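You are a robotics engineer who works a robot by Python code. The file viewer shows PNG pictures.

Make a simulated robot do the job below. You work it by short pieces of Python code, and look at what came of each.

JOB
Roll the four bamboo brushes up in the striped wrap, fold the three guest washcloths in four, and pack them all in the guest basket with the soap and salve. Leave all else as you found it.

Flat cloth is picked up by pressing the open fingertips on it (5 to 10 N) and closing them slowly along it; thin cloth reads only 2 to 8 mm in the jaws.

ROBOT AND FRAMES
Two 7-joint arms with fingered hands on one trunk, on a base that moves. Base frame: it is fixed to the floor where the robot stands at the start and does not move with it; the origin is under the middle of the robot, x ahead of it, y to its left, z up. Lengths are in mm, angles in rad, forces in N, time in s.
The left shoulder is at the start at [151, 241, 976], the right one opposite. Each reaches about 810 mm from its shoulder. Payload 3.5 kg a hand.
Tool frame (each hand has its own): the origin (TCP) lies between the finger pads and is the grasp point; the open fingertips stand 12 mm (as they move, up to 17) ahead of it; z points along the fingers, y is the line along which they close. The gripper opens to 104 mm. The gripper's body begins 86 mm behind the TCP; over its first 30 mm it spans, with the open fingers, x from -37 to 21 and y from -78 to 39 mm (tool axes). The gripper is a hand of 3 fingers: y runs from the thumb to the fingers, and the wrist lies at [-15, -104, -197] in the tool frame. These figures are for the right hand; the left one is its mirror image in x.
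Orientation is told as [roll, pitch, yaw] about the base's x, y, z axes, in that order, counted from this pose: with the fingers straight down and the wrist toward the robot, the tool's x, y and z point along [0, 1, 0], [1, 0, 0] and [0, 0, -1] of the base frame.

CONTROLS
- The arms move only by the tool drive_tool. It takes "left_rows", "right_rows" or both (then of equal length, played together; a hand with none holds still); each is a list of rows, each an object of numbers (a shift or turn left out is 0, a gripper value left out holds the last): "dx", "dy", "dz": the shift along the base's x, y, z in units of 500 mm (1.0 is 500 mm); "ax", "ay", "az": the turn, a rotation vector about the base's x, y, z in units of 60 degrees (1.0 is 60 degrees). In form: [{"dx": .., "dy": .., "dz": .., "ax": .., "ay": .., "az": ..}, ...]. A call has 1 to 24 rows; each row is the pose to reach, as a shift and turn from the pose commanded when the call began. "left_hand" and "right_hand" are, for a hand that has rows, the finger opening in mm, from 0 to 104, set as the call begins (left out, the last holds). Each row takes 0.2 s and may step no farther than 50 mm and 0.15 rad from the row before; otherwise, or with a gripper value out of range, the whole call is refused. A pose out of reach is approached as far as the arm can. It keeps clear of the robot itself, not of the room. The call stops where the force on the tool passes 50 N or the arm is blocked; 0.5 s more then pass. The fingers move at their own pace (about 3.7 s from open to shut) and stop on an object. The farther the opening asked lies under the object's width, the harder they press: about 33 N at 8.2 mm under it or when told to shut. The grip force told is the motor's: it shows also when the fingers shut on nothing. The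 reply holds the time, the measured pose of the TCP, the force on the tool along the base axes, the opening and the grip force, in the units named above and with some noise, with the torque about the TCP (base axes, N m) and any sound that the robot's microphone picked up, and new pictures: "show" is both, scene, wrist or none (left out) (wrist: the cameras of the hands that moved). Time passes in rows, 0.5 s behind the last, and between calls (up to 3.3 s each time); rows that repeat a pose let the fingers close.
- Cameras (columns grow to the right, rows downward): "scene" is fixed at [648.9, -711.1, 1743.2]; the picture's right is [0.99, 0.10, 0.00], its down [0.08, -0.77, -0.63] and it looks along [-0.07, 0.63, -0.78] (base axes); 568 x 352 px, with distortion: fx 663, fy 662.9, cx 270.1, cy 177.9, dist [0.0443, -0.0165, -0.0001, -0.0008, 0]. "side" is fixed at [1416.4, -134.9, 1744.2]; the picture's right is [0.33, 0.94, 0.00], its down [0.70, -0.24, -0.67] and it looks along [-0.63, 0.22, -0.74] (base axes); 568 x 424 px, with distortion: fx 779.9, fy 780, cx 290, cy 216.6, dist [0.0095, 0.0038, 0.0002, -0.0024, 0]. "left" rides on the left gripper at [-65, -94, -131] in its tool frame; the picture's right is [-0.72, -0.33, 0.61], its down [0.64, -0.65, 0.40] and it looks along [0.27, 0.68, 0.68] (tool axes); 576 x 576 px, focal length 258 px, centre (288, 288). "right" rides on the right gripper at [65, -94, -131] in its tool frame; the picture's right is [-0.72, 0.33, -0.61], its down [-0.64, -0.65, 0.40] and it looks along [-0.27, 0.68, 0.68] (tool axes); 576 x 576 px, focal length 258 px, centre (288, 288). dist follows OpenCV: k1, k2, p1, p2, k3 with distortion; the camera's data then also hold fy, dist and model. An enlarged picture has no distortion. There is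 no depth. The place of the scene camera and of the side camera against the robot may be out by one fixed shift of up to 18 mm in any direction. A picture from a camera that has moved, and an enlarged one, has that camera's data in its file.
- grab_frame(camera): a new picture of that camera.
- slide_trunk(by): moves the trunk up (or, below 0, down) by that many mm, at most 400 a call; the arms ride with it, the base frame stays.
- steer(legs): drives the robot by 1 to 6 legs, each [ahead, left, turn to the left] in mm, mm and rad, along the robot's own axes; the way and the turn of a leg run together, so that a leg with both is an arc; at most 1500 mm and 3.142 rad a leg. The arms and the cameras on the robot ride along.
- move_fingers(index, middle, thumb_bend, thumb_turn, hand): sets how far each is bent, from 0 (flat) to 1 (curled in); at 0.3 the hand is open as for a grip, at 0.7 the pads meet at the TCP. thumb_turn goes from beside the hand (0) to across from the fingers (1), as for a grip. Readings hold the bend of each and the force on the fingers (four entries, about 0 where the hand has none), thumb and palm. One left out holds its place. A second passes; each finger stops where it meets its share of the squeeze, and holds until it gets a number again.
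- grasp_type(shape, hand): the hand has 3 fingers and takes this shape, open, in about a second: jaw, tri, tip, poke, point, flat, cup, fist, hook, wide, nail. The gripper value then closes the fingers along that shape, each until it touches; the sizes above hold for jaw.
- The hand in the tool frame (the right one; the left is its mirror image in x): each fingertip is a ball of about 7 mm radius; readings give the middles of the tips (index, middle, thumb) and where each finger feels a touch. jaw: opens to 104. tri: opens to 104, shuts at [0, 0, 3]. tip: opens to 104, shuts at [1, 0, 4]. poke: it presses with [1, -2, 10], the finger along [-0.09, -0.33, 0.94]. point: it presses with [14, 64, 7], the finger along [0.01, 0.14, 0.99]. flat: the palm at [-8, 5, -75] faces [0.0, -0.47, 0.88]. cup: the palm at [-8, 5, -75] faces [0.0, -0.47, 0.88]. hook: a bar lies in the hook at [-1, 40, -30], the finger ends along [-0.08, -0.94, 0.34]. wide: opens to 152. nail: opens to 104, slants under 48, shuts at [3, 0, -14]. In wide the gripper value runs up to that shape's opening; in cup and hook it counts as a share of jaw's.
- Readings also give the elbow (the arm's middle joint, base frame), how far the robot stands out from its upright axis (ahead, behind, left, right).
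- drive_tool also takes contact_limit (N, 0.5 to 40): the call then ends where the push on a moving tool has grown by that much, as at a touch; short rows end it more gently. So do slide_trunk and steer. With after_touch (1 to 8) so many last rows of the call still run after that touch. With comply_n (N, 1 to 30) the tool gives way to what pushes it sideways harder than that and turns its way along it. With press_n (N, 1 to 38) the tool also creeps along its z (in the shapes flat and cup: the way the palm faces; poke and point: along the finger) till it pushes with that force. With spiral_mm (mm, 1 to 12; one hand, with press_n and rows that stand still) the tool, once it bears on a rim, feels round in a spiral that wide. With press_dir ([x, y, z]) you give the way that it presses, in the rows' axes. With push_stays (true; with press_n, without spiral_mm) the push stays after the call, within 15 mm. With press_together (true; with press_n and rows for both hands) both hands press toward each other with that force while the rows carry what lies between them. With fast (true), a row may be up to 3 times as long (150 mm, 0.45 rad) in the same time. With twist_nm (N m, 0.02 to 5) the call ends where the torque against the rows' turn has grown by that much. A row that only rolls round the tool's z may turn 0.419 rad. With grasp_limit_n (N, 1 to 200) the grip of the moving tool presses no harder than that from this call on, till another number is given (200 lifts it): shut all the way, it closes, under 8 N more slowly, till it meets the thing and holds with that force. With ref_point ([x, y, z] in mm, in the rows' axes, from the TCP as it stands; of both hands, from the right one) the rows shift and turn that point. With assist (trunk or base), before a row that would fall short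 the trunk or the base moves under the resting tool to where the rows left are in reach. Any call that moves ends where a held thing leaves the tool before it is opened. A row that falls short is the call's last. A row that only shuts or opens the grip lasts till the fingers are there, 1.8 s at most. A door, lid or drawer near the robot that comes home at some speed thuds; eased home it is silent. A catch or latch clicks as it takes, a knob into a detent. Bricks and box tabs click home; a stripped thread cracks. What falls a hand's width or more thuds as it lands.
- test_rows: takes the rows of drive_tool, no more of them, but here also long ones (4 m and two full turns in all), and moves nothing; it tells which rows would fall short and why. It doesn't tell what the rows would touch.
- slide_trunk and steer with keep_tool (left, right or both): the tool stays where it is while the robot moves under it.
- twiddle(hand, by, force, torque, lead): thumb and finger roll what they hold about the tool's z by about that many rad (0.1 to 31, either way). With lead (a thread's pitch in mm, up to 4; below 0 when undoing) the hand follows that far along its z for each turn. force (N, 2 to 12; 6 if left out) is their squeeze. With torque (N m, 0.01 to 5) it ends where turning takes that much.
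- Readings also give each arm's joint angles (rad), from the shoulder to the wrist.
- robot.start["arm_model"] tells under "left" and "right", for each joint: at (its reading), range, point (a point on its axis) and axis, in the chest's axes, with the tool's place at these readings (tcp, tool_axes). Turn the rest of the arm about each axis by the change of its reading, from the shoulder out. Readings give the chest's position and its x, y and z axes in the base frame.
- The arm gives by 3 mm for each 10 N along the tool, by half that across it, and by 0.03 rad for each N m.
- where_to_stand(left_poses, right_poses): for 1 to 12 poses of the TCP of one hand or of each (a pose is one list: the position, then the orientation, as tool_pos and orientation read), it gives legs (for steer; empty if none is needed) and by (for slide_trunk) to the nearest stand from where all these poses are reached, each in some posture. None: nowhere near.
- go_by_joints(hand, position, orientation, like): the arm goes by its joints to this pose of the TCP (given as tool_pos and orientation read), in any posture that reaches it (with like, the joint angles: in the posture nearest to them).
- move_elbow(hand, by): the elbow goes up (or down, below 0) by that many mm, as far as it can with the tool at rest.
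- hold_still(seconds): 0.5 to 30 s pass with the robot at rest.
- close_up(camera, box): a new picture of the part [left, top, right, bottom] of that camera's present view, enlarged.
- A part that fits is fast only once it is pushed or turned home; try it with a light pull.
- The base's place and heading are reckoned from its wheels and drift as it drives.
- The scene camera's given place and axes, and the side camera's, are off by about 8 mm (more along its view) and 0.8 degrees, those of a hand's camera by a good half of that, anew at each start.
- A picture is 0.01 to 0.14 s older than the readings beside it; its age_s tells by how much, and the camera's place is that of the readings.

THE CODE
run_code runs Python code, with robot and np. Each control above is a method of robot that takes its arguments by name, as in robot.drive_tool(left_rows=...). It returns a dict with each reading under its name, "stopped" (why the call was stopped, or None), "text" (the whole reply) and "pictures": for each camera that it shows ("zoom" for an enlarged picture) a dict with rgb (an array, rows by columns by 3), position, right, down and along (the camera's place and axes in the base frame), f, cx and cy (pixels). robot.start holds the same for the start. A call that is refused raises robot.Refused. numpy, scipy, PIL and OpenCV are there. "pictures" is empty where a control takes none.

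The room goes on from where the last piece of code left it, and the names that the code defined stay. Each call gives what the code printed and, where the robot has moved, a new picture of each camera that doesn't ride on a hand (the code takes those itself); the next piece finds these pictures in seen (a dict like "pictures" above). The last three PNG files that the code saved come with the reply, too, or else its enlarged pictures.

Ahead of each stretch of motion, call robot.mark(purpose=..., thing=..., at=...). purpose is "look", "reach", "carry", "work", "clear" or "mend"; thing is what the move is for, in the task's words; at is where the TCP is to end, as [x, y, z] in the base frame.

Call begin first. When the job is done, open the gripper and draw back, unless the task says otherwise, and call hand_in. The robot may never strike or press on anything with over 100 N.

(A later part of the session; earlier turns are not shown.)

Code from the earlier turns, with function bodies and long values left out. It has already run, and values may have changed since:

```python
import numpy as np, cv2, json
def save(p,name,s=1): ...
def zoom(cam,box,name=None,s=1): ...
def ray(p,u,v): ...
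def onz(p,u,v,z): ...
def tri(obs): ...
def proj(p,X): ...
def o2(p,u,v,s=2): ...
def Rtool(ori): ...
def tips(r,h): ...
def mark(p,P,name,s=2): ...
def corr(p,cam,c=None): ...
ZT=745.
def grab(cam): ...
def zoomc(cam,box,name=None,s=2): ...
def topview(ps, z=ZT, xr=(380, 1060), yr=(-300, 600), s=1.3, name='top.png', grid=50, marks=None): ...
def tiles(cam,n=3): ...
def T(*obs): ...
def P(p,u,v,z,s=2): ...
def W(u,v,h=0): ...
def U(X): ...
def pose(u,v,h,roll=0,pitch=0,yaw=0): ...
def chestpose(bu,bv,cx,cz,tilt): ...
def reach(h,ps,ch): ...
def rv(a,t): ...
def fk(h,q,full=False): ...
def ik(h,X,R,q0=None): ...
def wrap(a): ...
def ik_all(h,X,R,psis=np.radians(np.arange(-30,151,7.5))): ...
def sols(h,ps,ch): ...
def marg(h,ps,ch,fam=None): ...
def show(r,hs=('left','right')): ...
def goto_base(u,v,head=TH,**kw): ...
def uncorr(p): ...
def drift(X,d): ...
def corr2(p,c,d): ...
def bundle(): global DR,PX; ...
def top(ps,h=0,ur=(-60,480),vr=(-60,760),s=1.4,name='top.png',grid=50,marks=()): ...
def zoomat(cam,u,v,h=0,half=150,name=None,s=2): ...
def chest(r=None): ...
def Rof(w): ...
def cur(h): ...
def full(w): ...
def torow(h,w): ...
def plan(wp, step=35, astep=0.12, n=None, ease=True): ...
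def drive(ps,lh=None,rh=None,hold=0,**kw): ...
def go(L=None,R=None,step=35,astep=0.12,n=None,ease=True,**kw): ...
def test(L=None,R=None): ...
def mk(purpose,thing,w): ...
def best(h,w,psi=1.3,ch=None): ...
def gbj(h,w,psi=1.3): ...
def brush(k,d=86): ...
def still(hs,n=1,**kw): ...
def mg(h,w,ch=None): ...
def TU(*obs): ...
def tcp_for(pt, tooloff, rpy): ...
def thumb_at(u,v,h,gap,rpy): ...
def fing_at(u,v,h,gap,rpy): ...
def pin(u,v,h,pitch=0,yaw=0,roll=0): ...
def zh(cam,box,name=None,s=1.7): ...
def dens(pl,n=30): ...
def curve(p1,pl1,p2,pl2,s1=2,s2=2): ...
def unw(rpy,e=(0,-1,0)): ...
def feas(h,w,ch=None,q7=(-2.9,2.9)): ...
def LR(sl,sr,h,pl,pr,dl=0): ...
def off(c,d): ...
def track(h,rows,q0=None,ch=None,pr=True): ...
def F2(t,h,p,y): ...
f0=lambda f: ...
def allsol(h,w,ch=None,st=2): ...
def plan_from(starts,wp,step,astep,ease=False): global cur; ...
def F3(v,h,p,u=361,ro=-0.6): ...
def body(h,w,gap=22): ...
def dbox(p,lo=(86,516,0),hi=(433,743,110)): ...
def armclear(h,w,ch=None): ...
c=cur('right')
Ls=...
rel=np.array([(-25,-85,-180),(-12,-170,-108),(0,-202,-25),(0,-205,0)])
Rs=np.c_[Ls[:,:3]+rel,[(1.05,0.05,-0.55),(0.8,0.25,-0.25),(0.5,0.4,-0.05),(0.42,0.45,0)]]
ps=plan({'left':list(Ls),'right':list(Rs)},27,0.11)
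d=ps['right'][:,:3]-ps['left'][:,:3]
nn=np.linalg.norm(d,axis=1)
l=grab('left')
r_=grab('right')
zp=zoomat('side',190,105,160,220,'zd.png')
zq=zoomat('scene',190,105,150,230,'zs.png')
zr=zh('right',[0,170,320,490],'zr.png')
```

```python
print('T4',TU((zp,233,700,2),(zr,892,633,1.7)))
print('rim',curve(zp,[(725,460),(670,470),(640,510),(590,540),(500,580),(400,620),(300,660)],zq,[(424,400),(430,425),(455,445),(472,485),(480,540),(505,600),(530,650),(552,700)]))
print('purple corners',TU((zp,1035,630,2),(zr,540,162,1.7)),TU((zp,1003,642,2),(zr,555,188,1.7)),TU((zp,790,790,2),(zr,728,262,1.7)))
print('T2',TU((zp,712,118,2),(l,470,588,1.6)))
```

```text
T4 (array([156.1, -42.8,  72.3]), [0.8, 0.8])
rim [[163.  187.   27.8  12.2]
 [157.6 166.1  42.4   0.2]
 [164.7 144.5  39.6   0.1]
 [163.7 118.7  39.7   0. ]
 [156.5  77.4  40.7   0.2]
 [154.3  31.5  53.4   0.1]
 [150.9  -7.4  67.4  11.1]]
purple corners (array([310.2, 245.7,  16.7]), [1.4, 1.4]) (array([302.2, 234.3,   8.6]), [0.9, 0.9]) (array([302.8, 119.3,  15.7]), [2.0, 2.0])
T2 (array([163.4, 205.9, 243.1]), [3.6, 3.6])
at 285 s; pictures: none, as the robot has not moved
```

```python
uh=[(190,262),(194,218),(232,198),(275,177),(300,152),(308,112)]
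pp_=(0.32,0.25,0.2,0.15,0.1,0.0)
Ls=[(u+2,194,h+dh,-0.45,p,0) for (u,h),p,dh in zip(uh,pp_,(20,22,22,21,20,19))]
Rs=[(u,-8,h,0.45,p,0) for (u,h),p in zip(uh,pp_)]
ps=plan({'left':Ls,'right':Rs},[12,16,18,20,20,18],0.1)
for h in ps: print([(lambda f:f and f[0])(feas(h,w)) for w in ps[h]])
mk('work','teal guest washcloth',Rs[-1][:3])
r=drive(ps)
zp=zoomat('side',240,100,30,180,'zd.png')
zq=zoomat('scene',240,95,20,200,'zs.png')
r_=grab('right');save(r_,'r.png',1.6)
```

```text
[0.42, 0.39, 0.36, 0.34, 0.32, 0.34, 0.39, 0.44, 0.5, 0.56, 0.6, 0.63, 0.63, 0.63, 0.63]
[0.31, 0.27, 0.25, 0.22, 0.21, 0.23, 0.29, 0.35, 0.41, 0.47, 0.52, 0.55, 0.56, 0.56, 0.56]
t 288.2 stopped: None 
  left uvh [310.  194.2 130.5] rpy [-0.45  0.   -0.  ] F [-1.3  1.4  1.4] gap 0.0 grip 20.6 q [ 1.59  0.54 -1.68  1.88  0.71 -0.98  1.77] elb [124. 558. 345.]
  right uvh [307.7  -8.2 111.9] rpy [0.45 0.   0.  ] F [-0.8  0.3 -0.5] gap 0.0 grip 19.8 q [ 1.    1.   -0.99  1.96  0.92 -0.91  1.06] elb [  -5. -293.  278.]
   ["left joints allow a turn about the tool's z of: [2.793, -2.269]", "right joints allow a turn about the tool's z of: [2.443, -3.316]"]
at 288 s; pictures: scene, side, zd.png, zs.png, r.png
```

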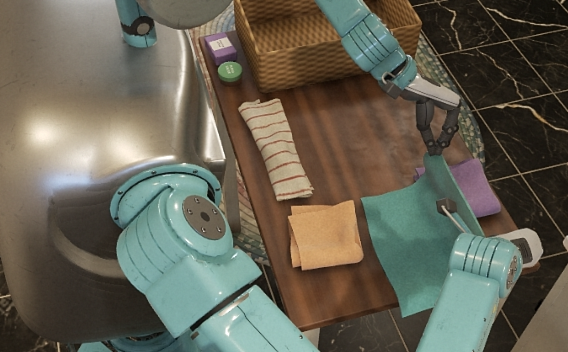

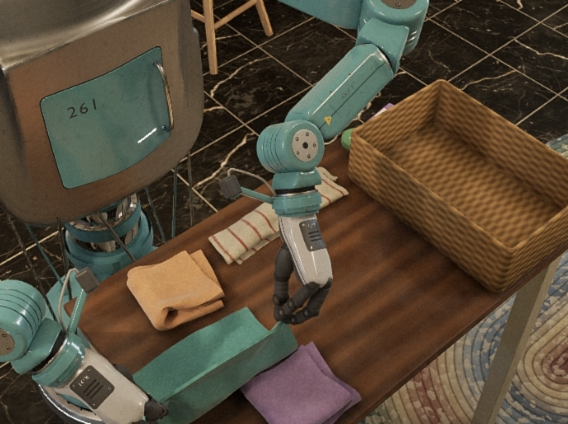

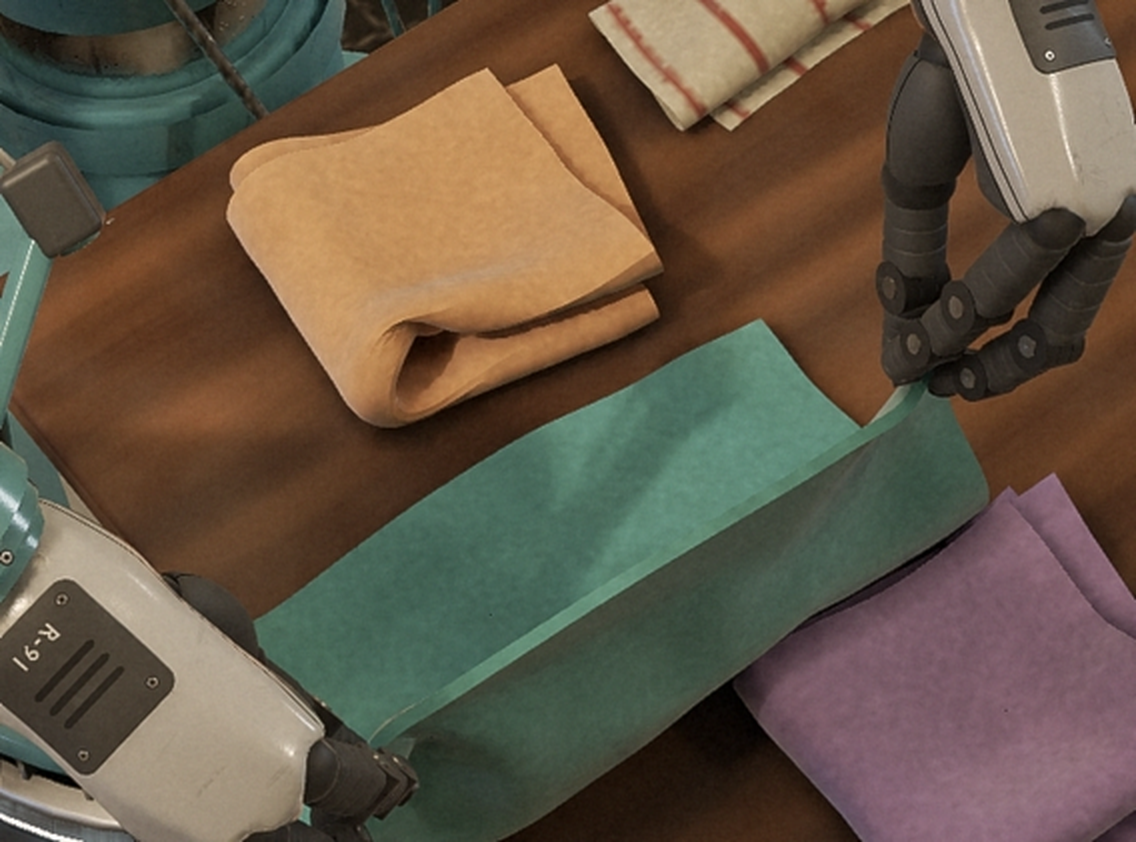

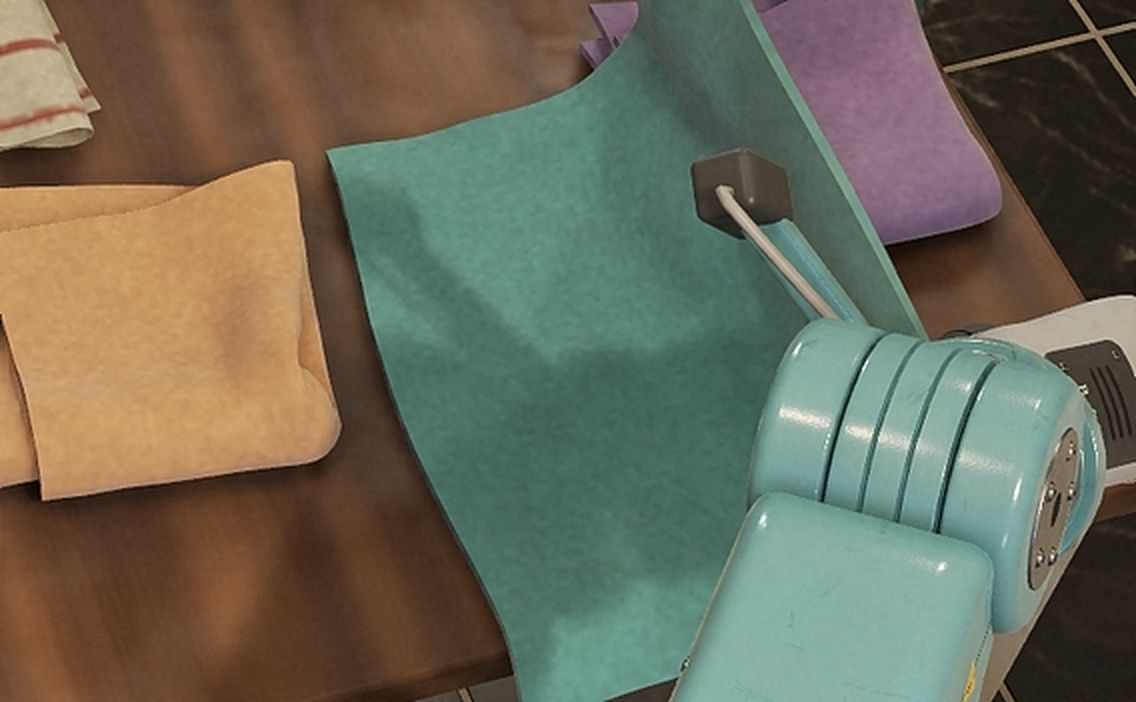

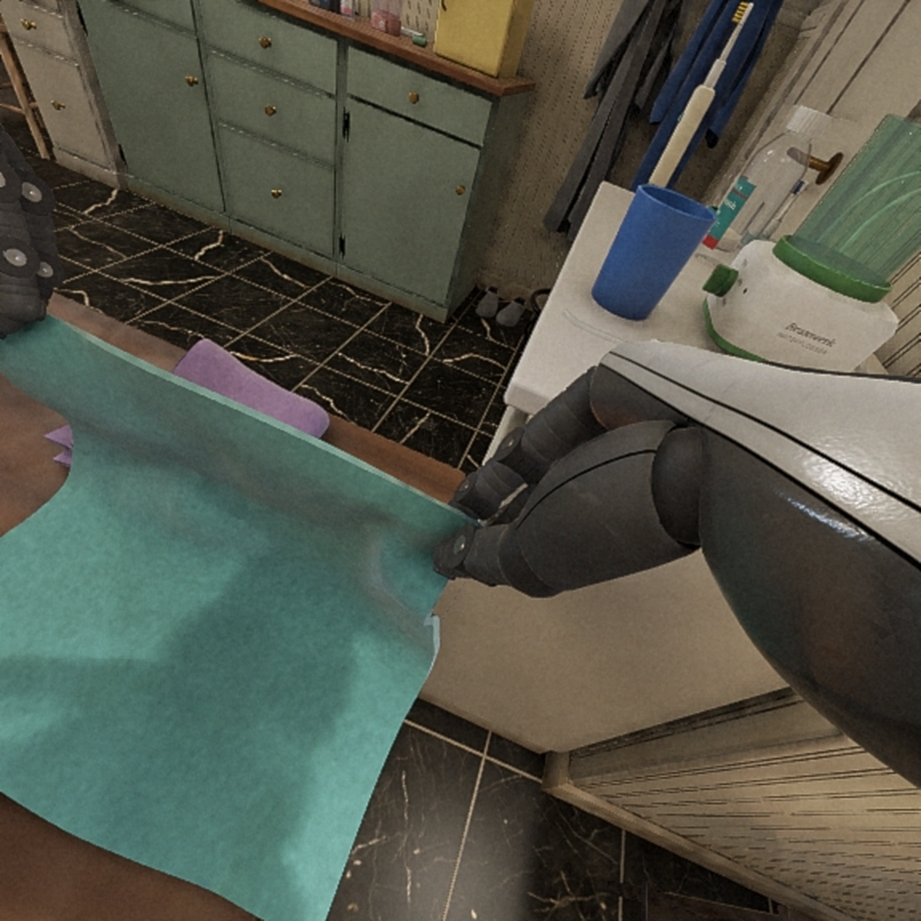

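```python
print(cur('left'),cur('right'))
zp=zoomat('side',230,90,20,230,'zp.png')
zq=zoomat('scene',230,90,20,230,'zq.png')
```

```text
[310.02 194.17 130.5   -0.45   0.    -0.  ] [307.74  -8.15 111.9    0.45   0.     0.  ]
at 288 s; pictures: zp.png, zq.png
```

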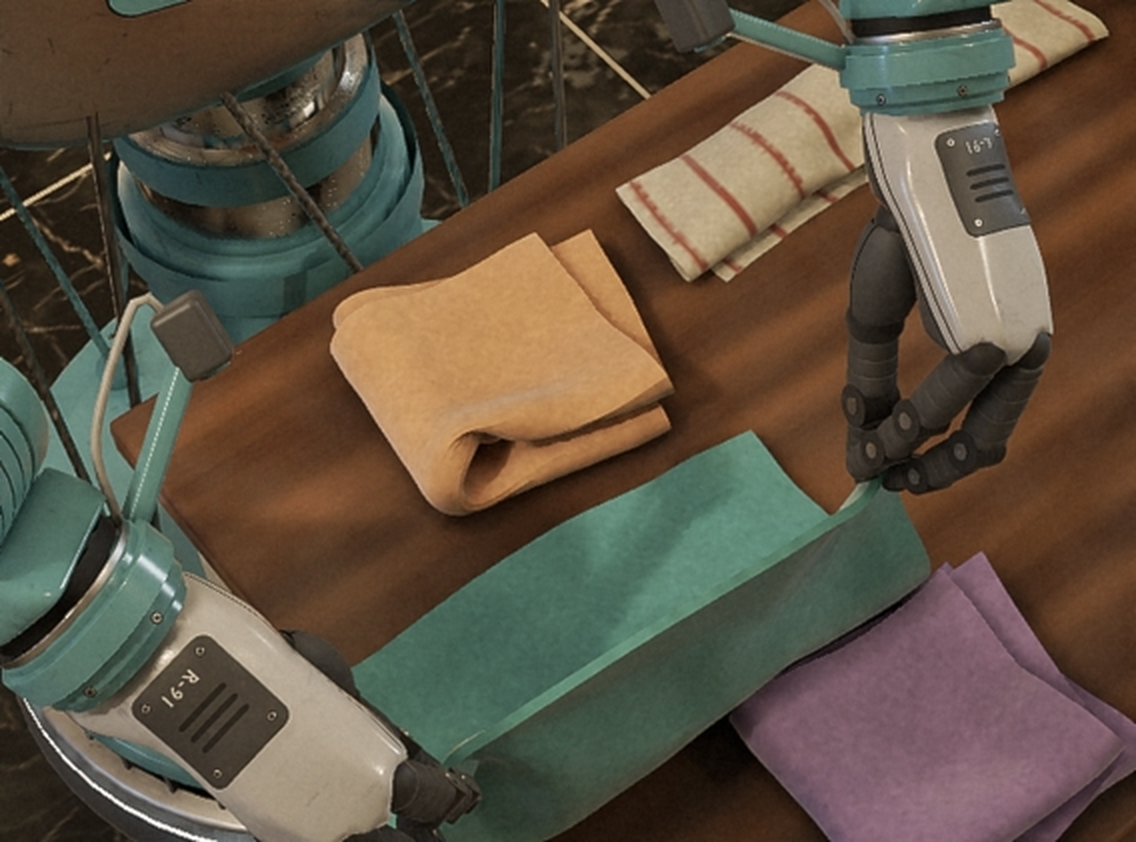

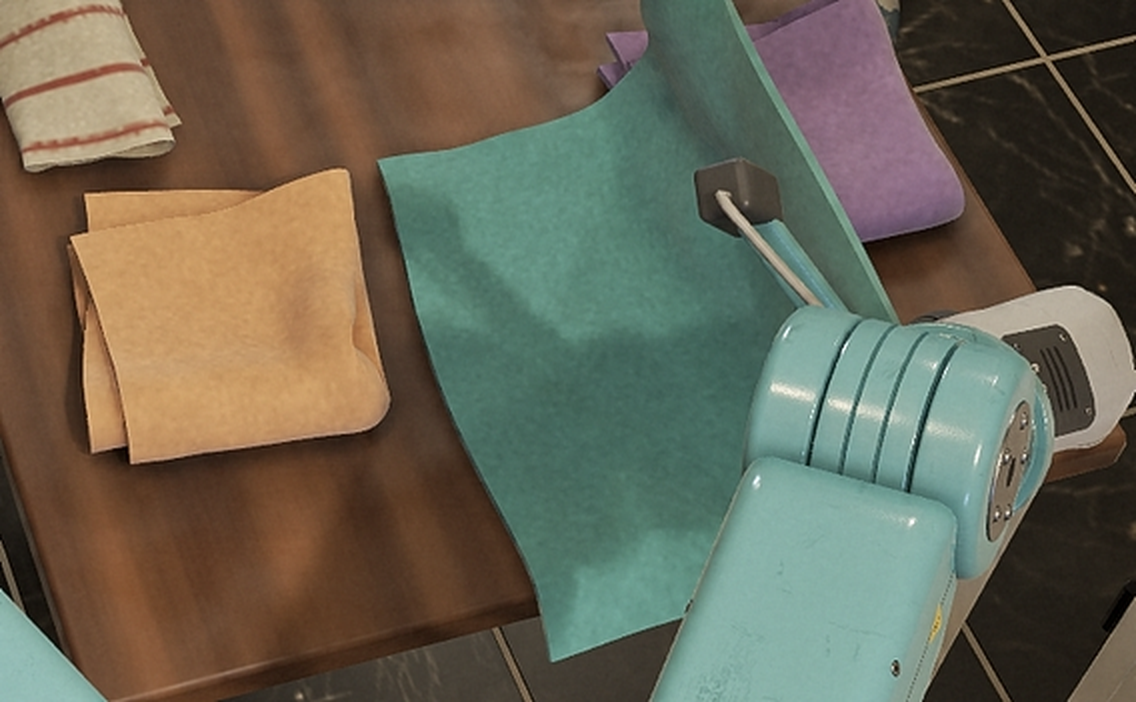

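```python
print(TU((zq,379,160,2),(zp,751,431,2)))
for px in [(379,160),(400,250),(425,345),(470,460),(520,560),(538,610),(552,661)]:
    print(px,U(P(zq,*px,ZT+4,2)).round(1))
for px in [(751,431),(680,470),(600,507),(540,535),(470,582),(400,635),(352,668)]:
    print(px,U(P(zp,*px,ZT+4,2)).round(1))
print('orange far-left corner',TU((zq,347,170,2),(zp,673,390,2)))
print('left edge of teal')
for px in [(379,160),(450,150),(520,130),(590,105),(630,75)]:
    print(px,U(P(zq,*px,ZT+4,2)).round(1))
l_=grab('left'); r_=grab('right'); save(l_,'l.png',1.6); save(r_,'r.png',1.6)
```

```text
(array([193.2, 213.1,   6.1]), [0.1, 0.1])
(379, 160) [194.  214.4   4. ]
(400, 250) [186.1 167.3   4. ]
(425, 345) [179.4 119.6   4. ]
(470, 460) [177.3  63.4   4. ]
(520, 560) [179.7  16.1   4. ]
(538, 610) [178.3  -5.9   4. ]
(552, 661) [175.3 -27.4   4. ]
(751, 431) [191.9 214.2   4. ]
(680, 470) [188.1 177.8   4. ]
(600, 507) [181.1 140.    4. ]
(540, 535) [176. 112.   4.]
(470, 582) [176.1  76.    4. ]
(400, 635) [178.5  39.4   4. ]
(352, 668) [178.9  15.7   4. ]
orange far-left corner (array([169.3, 191.5,  33.1]), [1.6, 1.6])
left edge of teal
(379, 160) [194.  214.4   4. ]
(450, 150) [225.4 211.1   4. ]
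(520, 130) [258.7 213.1   4. ]
(590, 105) [293.4 217.6   4. ]
(630, 75) [317.  228.5   4. ]
at 288 s; pictures: l.png, r.png
```

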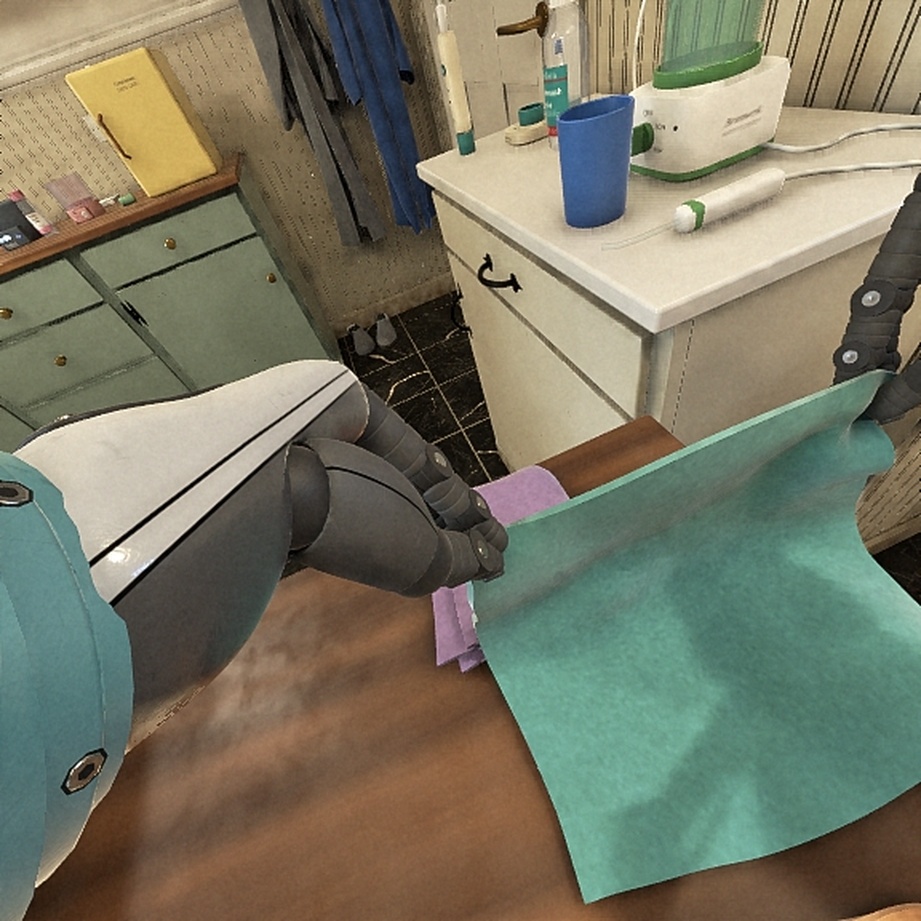

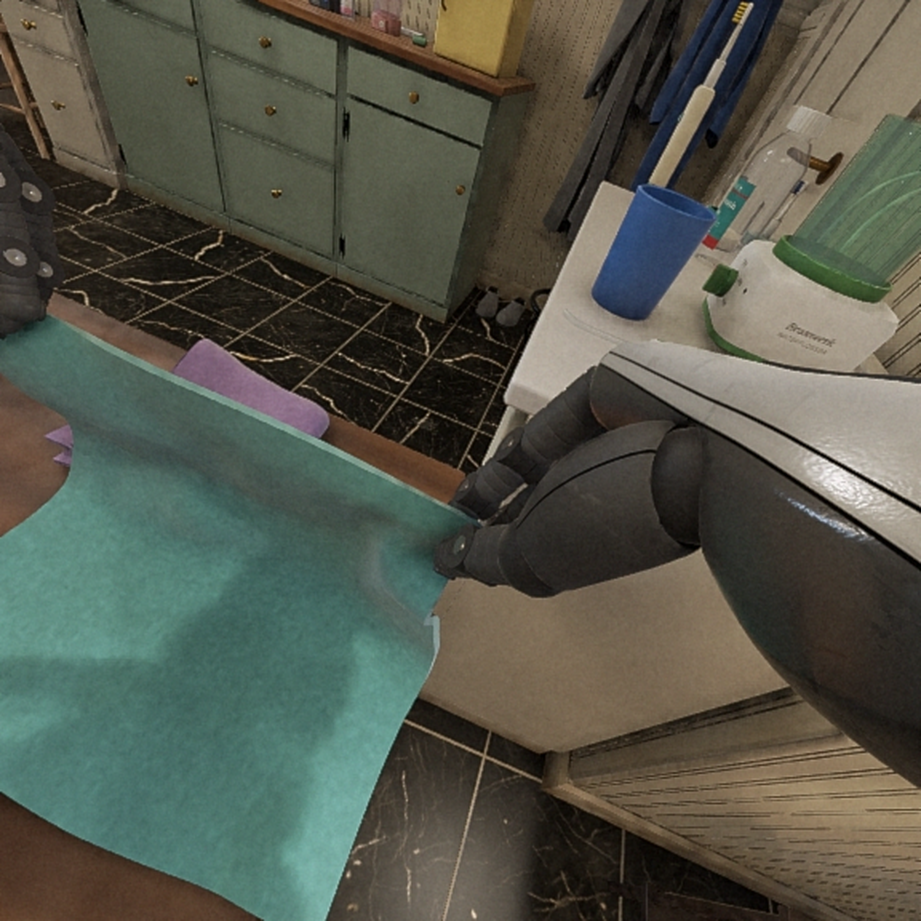

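```python
a1=zh('left',[480,180,576,320],'a1.png')
a2=zh('right',[0,140,100,300],'a2.png')
a3=zoomat('side',310,194,125,60,'a3.png')
```

```text
at 288 s; pictures: a1.png, a2.png, a3.png
```

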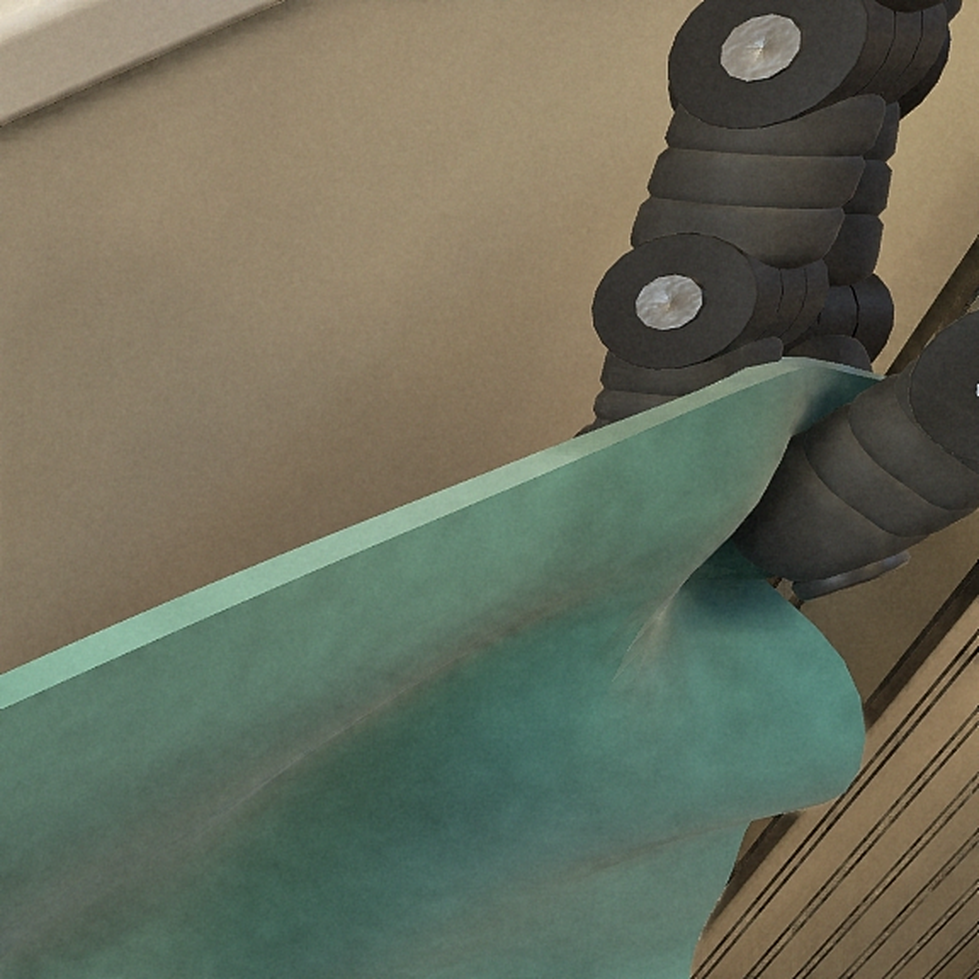

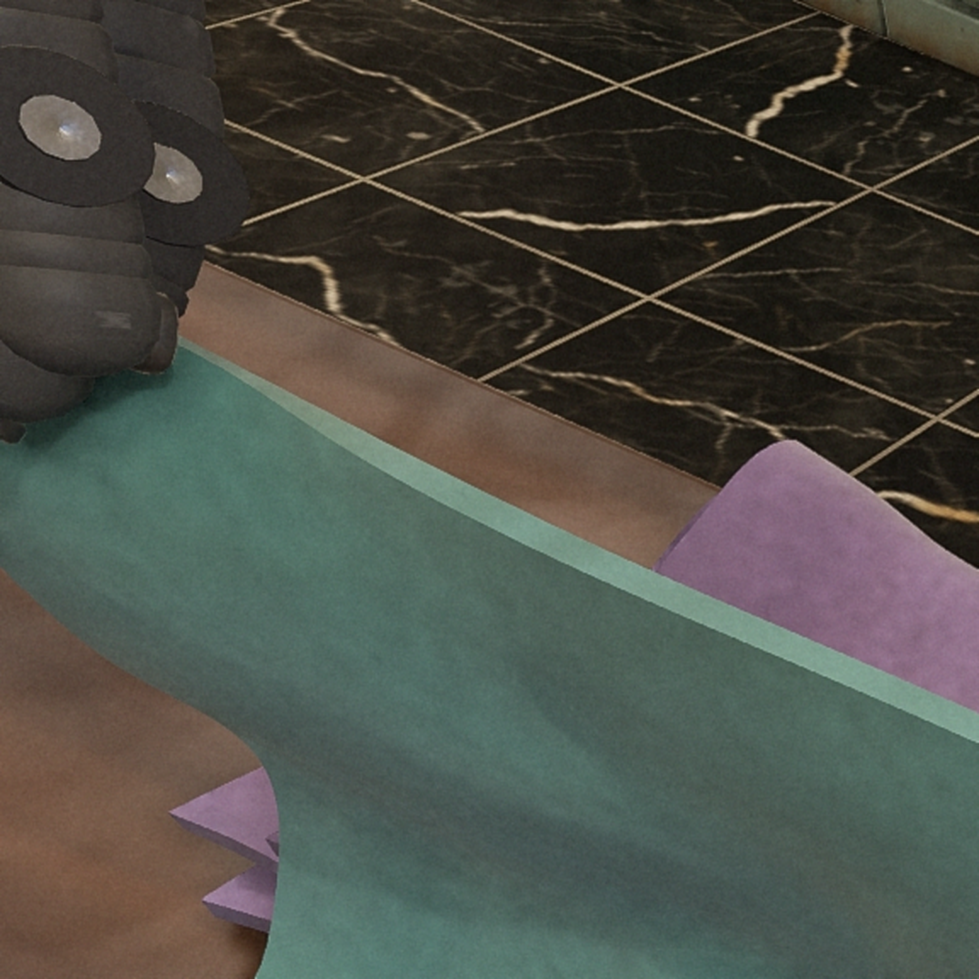

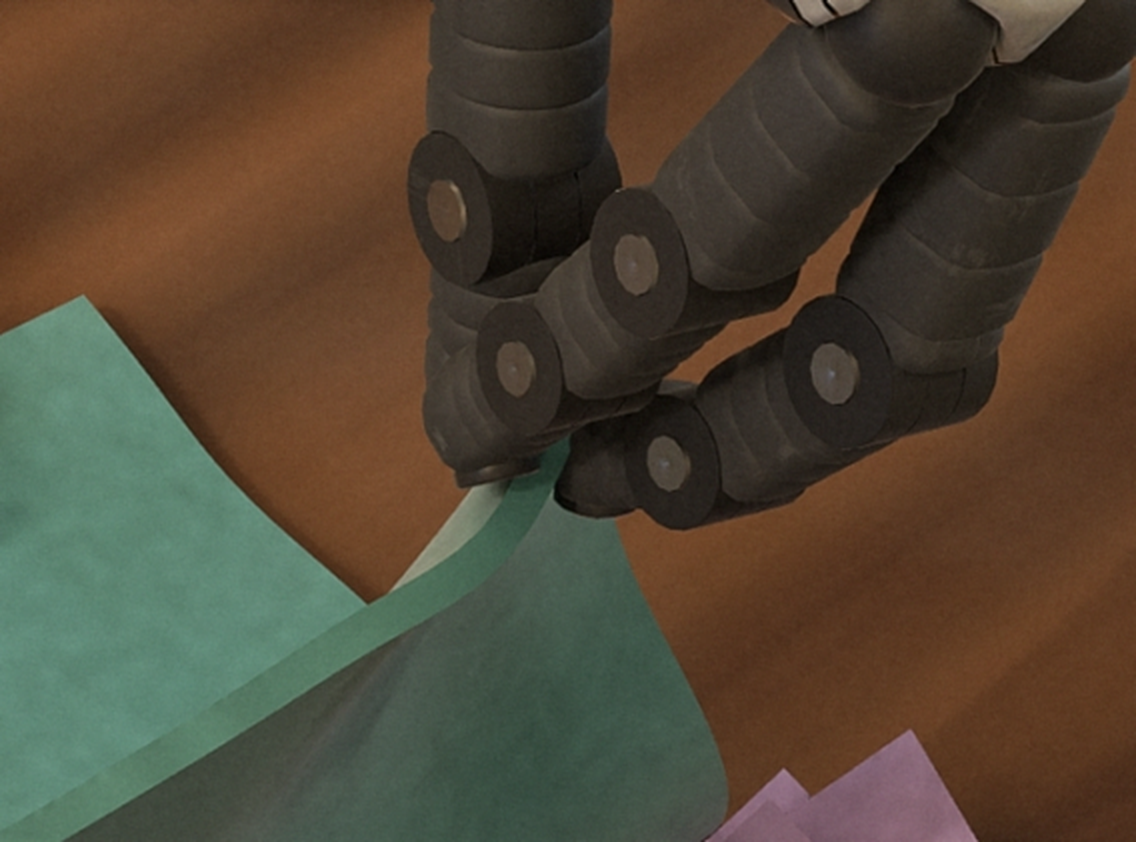

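```python
Lw=[(278,198,122,-0.45,-0.12,0),(246,201,95,-0.45,-0.3,0),(215,204,62,-0.45,-0.48,0),(191,205,40,-0.45,-0.58,0)]
Rw=[(278,-4,104,0.52,-0.12,0.05),(246,-1,78,0.62,-0.32,0.12),(215,2,47,0.7,-0.52,0.18),(192,3,28,0.75,-0.65,0.22)]
ps=plan({'left':Lw,'right':Rw},22,0.1)
print(len(ps['left']))
for h in ps: print(h,track(h,ps[h],pr=True))
print(test(L=Lw,R=Rw))
print([round(np.linalg.norm(a[:3]-b[:3])) for a,b in zip(ps['left'],ps['right'])])
```

```text
9
(90, np.float64(0.53), np.float64(0.14), array([ 1.5 ,  0.57, -1.61,  1.98,  0.56, -1.06,  1.8 ]))
(90, np.float64(0.45), np.float64(0.15), array([ 1.46,  0.59, -1.64,  2.07,  0.41, -1.11,  1.88]))
(90, np.float64(0.38), np.float64(0.16), array([ 1.42,  0.6 , -1.68,  2.13,  0.25, -1.15,  1.94]))
(90, np.float64(0.35), np.float64(0.17), array([ 1.37,  0.6 , -1.73,  2.17,  0.08, -1.19,  2.  ]))
(90, np.float64(0.32), np.float64(0.18), array([ 1.31,  0.6 , -1.79,  2.19, -0.1 , -1.24,  2.05]))
(90, np.float64(0.32), np.float64(0.18), array([ 1.25,  0.59, -1.85,  2.19, -0.28, -1.28,  2.09]))
(90, np.float64(0.34), np.float64(0.16), array([ 1.2 ,  0.58, -1.91,  2.17, -0.44, -1.33,  2.13]))
(90, np.float64(0.36), np.float64(0.13), array([ 1.15,  0.56, -1.97,  2.15, -0.57, -1.37,  2.16]))
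(90, np.float64(0.39), np.float64(0.1), array([ 1.11,  0.55, -2.01,  2.13, -0.67, -1.41,  2.19]))
left [(90, np.float64(0.53), np.float64(0.14), array([ 1.5 ,  0.57, -1.61,  1.98,  0.56, -1.06,  1.8 ])), (90, np.float64(0.45), np.float64(0.15), array([ 1.46,  0.59, -1.64,  2.07,  0.41, -1.11,  1.88])), (90, np.float64(0.38), np.float64(0.16), array([ 1.42,  0.6 , -1.68,  2.13,  0.25, -1.15,  1.94])), (90, np.float64(0.35), np.float64(0.17), array([ 1.37,  0.6 , -1.73,  2.17,  0.08, -1.19,  2.  ])), (90, np.float64(0.32), np.float64(0.18), array([ 1.31,  0.6 , -1.79,  2.19, -0.1 , -1.24,  2.05])), (90, np.float64(0.32), np.float64(0.18), array([ 1.25,  0.59, -1.85,  2.19, -0.28, -1.28,  2.09])), (90, np.float64(0.34), np.float64(0.16), array([ 1.2 ,  0.58, -1.91,  2.17, -0.44, -1.33,  2.13])), (90, np.float64(0.36), np.float64(0.13), array([ 1.15,  0.56, -1.97,  2.15, -0.57, -1.37,  2.16])), (90, np.float64(0.39), np.float64(0.1), array([ 1.11,  0.55, -2.01,  2.13, -0.67, -1.41,  2.19]))]
(75, np.float64(0.49), np.float64(0.1), array([ 0.92,  1.05, -0.97,  2.02,  0.86, -0.81,  1.08]))
(75, np.float64(0.44), np.float64(0.15), array([ 0.77,  1.08, -0.88,  2.07,  0.8 , -0.7 ,  1.07]))
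(75, np.float64(0.42), np.float64(0.17), array([ 0.6 ,  1.1 , -0.78,  2.09,  0.74, -0.57,  1.04]))
(75, np.float64(0.43), np.float64(0.17), array([ 0.43,  1.1 , -0.69,  2.09,  0.7 , -0.41,  0.97]))
(75, np.float64(0.46), np.float64(0.16), array([ 0.28,  1.08, -0.61,  2.06,  0.74, -0.24,  0.82]))
(75, np.float64(0.51), np.float64(0.59), array([ 0.17,  1.04, -0.57,  2.  ,  1.22, -0.09,  0.23]))
(90, np.float64(0.57), np.float64(0.41), array([ 0.4 ,  1.16, -0.98,  1.94,  1.07,  0.23,  0.42]))
(98, np.float64(0.64), np.float64(0.24), array([ 0.53,  1.17, -1.22,  1.87,  1.  ,  0.43,  0.46]))
(98, np.float64(0.7), np.float64(0.17), array([ 0.46,  1.14, -1.17,  1.81,  0.83,  0.53,  0.56]))
right [(75, np.float64(0.49), np.float64(0.1), array([ 0.92,  1.05, -0.97,  2.02,  0.86, -0.81,  1.08])), (75, np.float64(0.44), np.float64(0.15), array([ 0.77,  1.08, -0.88,  2.07,  0.8 , -0.7 ,  1.07])), (75, np.float64(0.42), np.float64(0.17), array([ 0.6 ,  1.1 , -0.78,  2.09,  0.74, -0.57,  1.04])), (75, np.float64(0.43), np.float64(0.17), array([ 0.43,  1.1 , -0.69,  2.09,  0.7 , -0.41,  0.97])), (75, np.float64(0.46), np.float64(0.16), array([ 0.28,  1.08, -0.61,  2.06,  0.74, -0.24,  0.82])), (75, np.float64(0.51), np.float64(0.59), array([ 0.17,  1.04, -0.57,  2.  ,  1.22, -0.09,  0.23])), (90, np.float64(0.57), np.float64(0.41), array([ 0.4 ,  1.16, -0.98,  1.94,  1.07,  0.23,  0.42])), (98, np.float64(0.64), np.float64(0.24), array([ 0.53,  1.17, -1.22,  1.87,  1.  ,  0.43,  0.46])), (98, np.float64(0.7), np.float64(0.17), array([ 0.46,  1.14, -1.17,  1.81,  0.83,  0.53,  0.56]))]
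every row is in reach
left fingertips at the last pose, as now bent (base frame): [[725.0, 19.0, 784.0], [731.0, 33.0, 779.0], [722.0, 24.0, 777.0]]
right fingertips at the last pose, as now bent (base frame): [[800.0, -156.0, 777.0], [811.0, -165.0, 764.0], [796.0, -164.0, 766.0]]
None
[203, 203, 203, 203, 203, 203, 203, 202, 202]
at 288 s; pictures: scene, side
```

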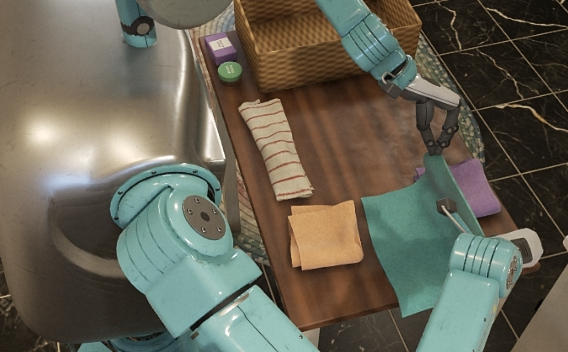

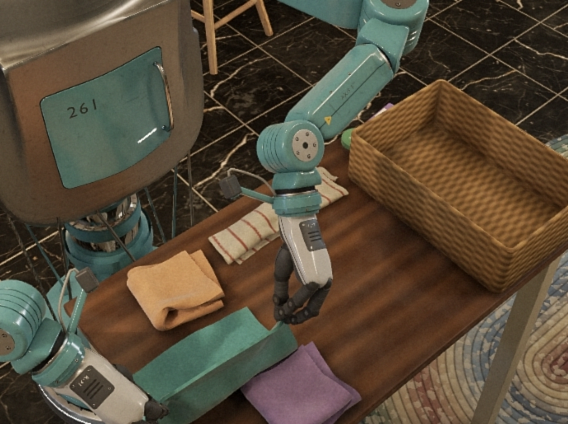

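```python
print(body('left',Lw[-1],0)); print(body('right',Rw[-1],0))
mk('work','teal guest washcloth (first fold)',Rw[-1])
r=go(L=Lw,R=Rw,step=20,astep=0.09)
zp=zoomat('side',230,90,20,230,'zp.png')
zq=zoomat('scene',230,90,20,230,'zq.png')
```

```text
{'ftip': [[201.0, 192.0, 51.0], [209.0, 220.0, 40.0]], 'pip': [[189.0, 206.0, 91.0], [199.0, 244.0, 76.0]], 'mcp': [[178.0, 223.0, 135.0], [163.0, 237.0, 157.0], [192.0, 276.0, 114.0], [177.0, 289.0, 136.0]], 'cam': [[32.0, 203.0, 111.0]], 'wrist': [[10.0, 304.0, 126.0]]}
{'ftip': [[197.0, 15.0, 43.0], [214.0, -4.0, 26.0]], 'pip': [[191.0, -12.0, 77.0], [214.0, -38.0, 54.0]], 'mcp': [[188.0, -42.0, 114.0], [179.0, -65.0, 132.0], [220.0, -78.0, 83.0], [212.0, -101.0, 100.0]], 'cam': [[45.0, -73.0, 83.0]], 'wrist': [[64.0, -175.0, 72.0]]}
t 291.3 stopped: None 
  left uvh [191.1 205.8  40.7] rpy [-0.45 -0.58  0.  ] F [-1.1  1.6 -0.6] gap 0.0 grip 19.9 q [ 1.09  0.56 -1.99  2.13 -0.68 -1.4   2.17] elb [ 61. 565. 217.]
  right uvh [192.8   3.5  28.7] rpy [ 0.76 -0.65  0.21] F [ 0.5  0.8 -1.2] gap 0.0 grip 19.5 q [ 0.06  0.98 -0.61  1.81  0.18  0.39  1.07] elb [-148. -293.  210.]
   ["left joints allow a turn about the tool's z of: [2.443, -1.92]", "right joints allow a turn about the tool's z of: [3.142, -4.712]"]
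at 291 s; pictures: scene, side, zp.png, zq.png
```

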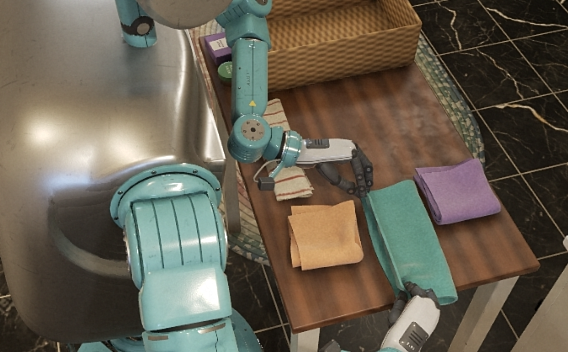

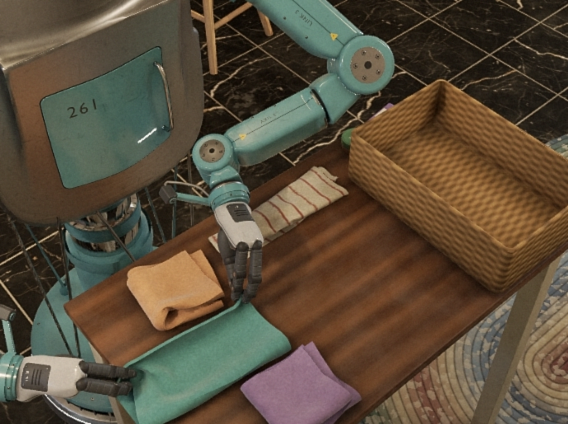

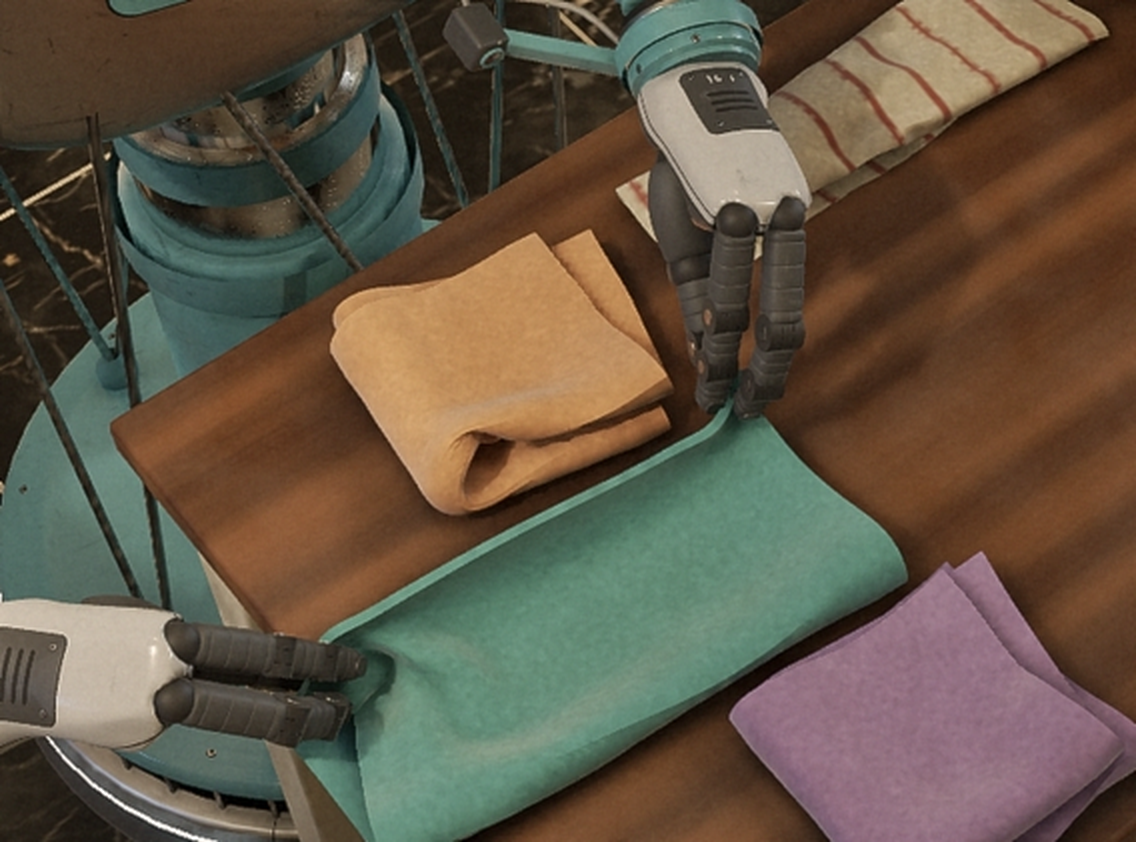

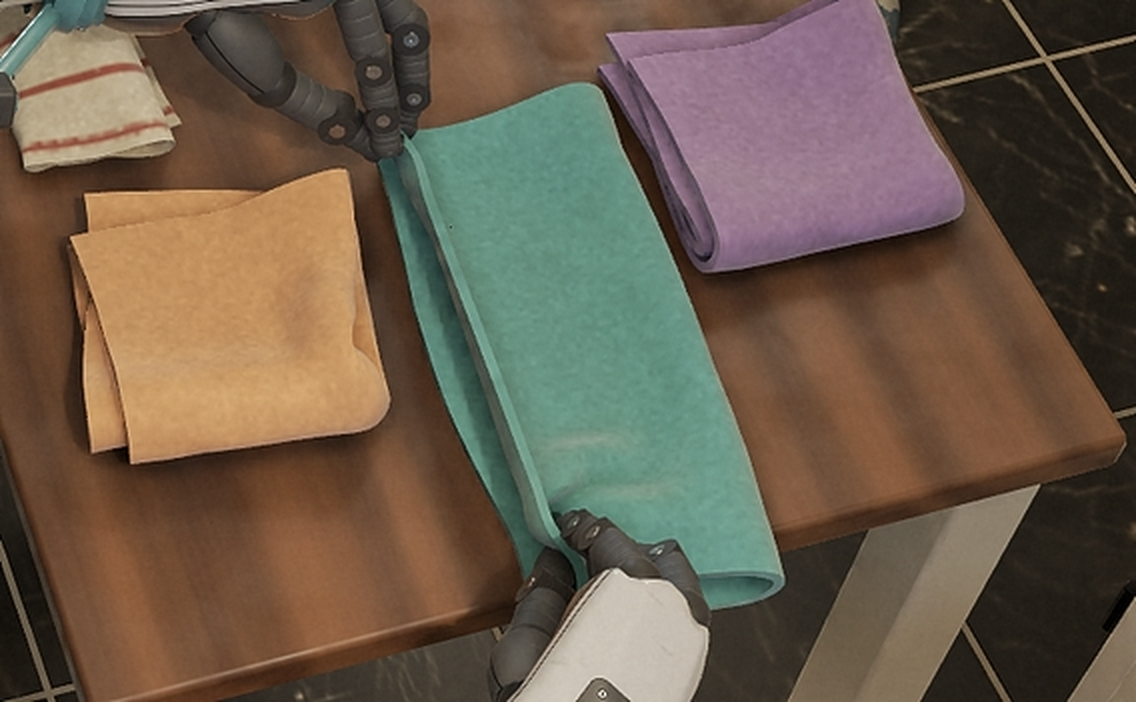

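```python
path=[(13,42,-0.72),(43,71,-0.44),(85,90,-0.08),(127,79,0.27),(161,54,0.5),(185,34,0.6)]
for ro in (-0.75,-0.6,-0.45,-0.3,-0.15,0):
    ws=[thumb_at(237,-60,-20,62,(ro,-0.85,1.57)),thumb_at(237,-10,-20,62,(ro,-0.85,1.57))]+[pin(237,v,h,p,1.57,ro) for v,h,p in path]
    print(ro,[f0(feas('right',w)) for w in ws])
```

```text
-0.75 [(0.72, 22, -1.23, -2.24), (0.7, 30, -1.01, -2.3), (0.75, 30, -0.93, -2.06), (0.45, 7, -1.21, -1.72), (0.26, -7, -1.51, -1.64), (0.32, 7, -1.54, -1.38), (0.5, 60, -1.49, -0.58), (0.6, 90, -1.37, -0.19)]
-0.6 [(0.74, 30, -1.26, -2.14), (0.79, 30, -1.12, -2.13), (0.8, 30, -1.06, -1.9), (0.5, 7, -1.36, -1.58), (0.32, 0, -1.6, -1.43), (0.39, 30, -1.58, -0.96), (0.58, 82, -1.37, -0.25), (0.57, 82, -1.43, -0.27)]
-0.45 [(0.7, 38, -1.31, -2.07), (0.77, 30, -1.24, -2.0), (0.87, 38, -1.1, -1.81), (0.57, 15, -1.39, -1.43), (0.4, 15, -1.58, -1.15), (0.48, 53, -1.48, -0.6), (0.67, 90, -1.3, -0.18), (0.55, 82, -1.44, -0.27)]
-0.3 [(0.63, 45, -1.37, -2.02), (0.71, 38, -1.3, -1.94), (0.81, 45, -1.14, -1.75), (0.67, 30, -1.29, -1.31), (0.5, 30, -1.5, -0.94), (0.58, 68, -1.36, -0.44), (0.67, 90, -1.29, -0.22), (0.52, 82, -1.44, -0.28)]
-0.15 [(0.54, 53, -1.46, -2.0), (0.64, 45, -1.37, -1.91), (0.72, 45, -1.28, -1.68), (0.79, 45, -1.21, -1.26), (0.62, 53, -1.28, -0.77), (0.71, 75, -1.29, -0.4), (0.64, 90, -1.3, -0.26), (0.49, 82, -1.44, -0.3)]
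0 [(0.42, 60, -1.59, -1.99), (0.54, 53, -1.47, -1.9), (0.65, 53, -1.36, -1.67), (0.86, 60, -1.15, -1.28), (0.76, 68, -1.16, -0.76), (0.84, 90, -1.13, -0.41), (0.61, 90, -1.32, -0.31), (0.45, 82, -1.45, -0.34)]
at 291 s; pictures: none, as the robot has not moved
```

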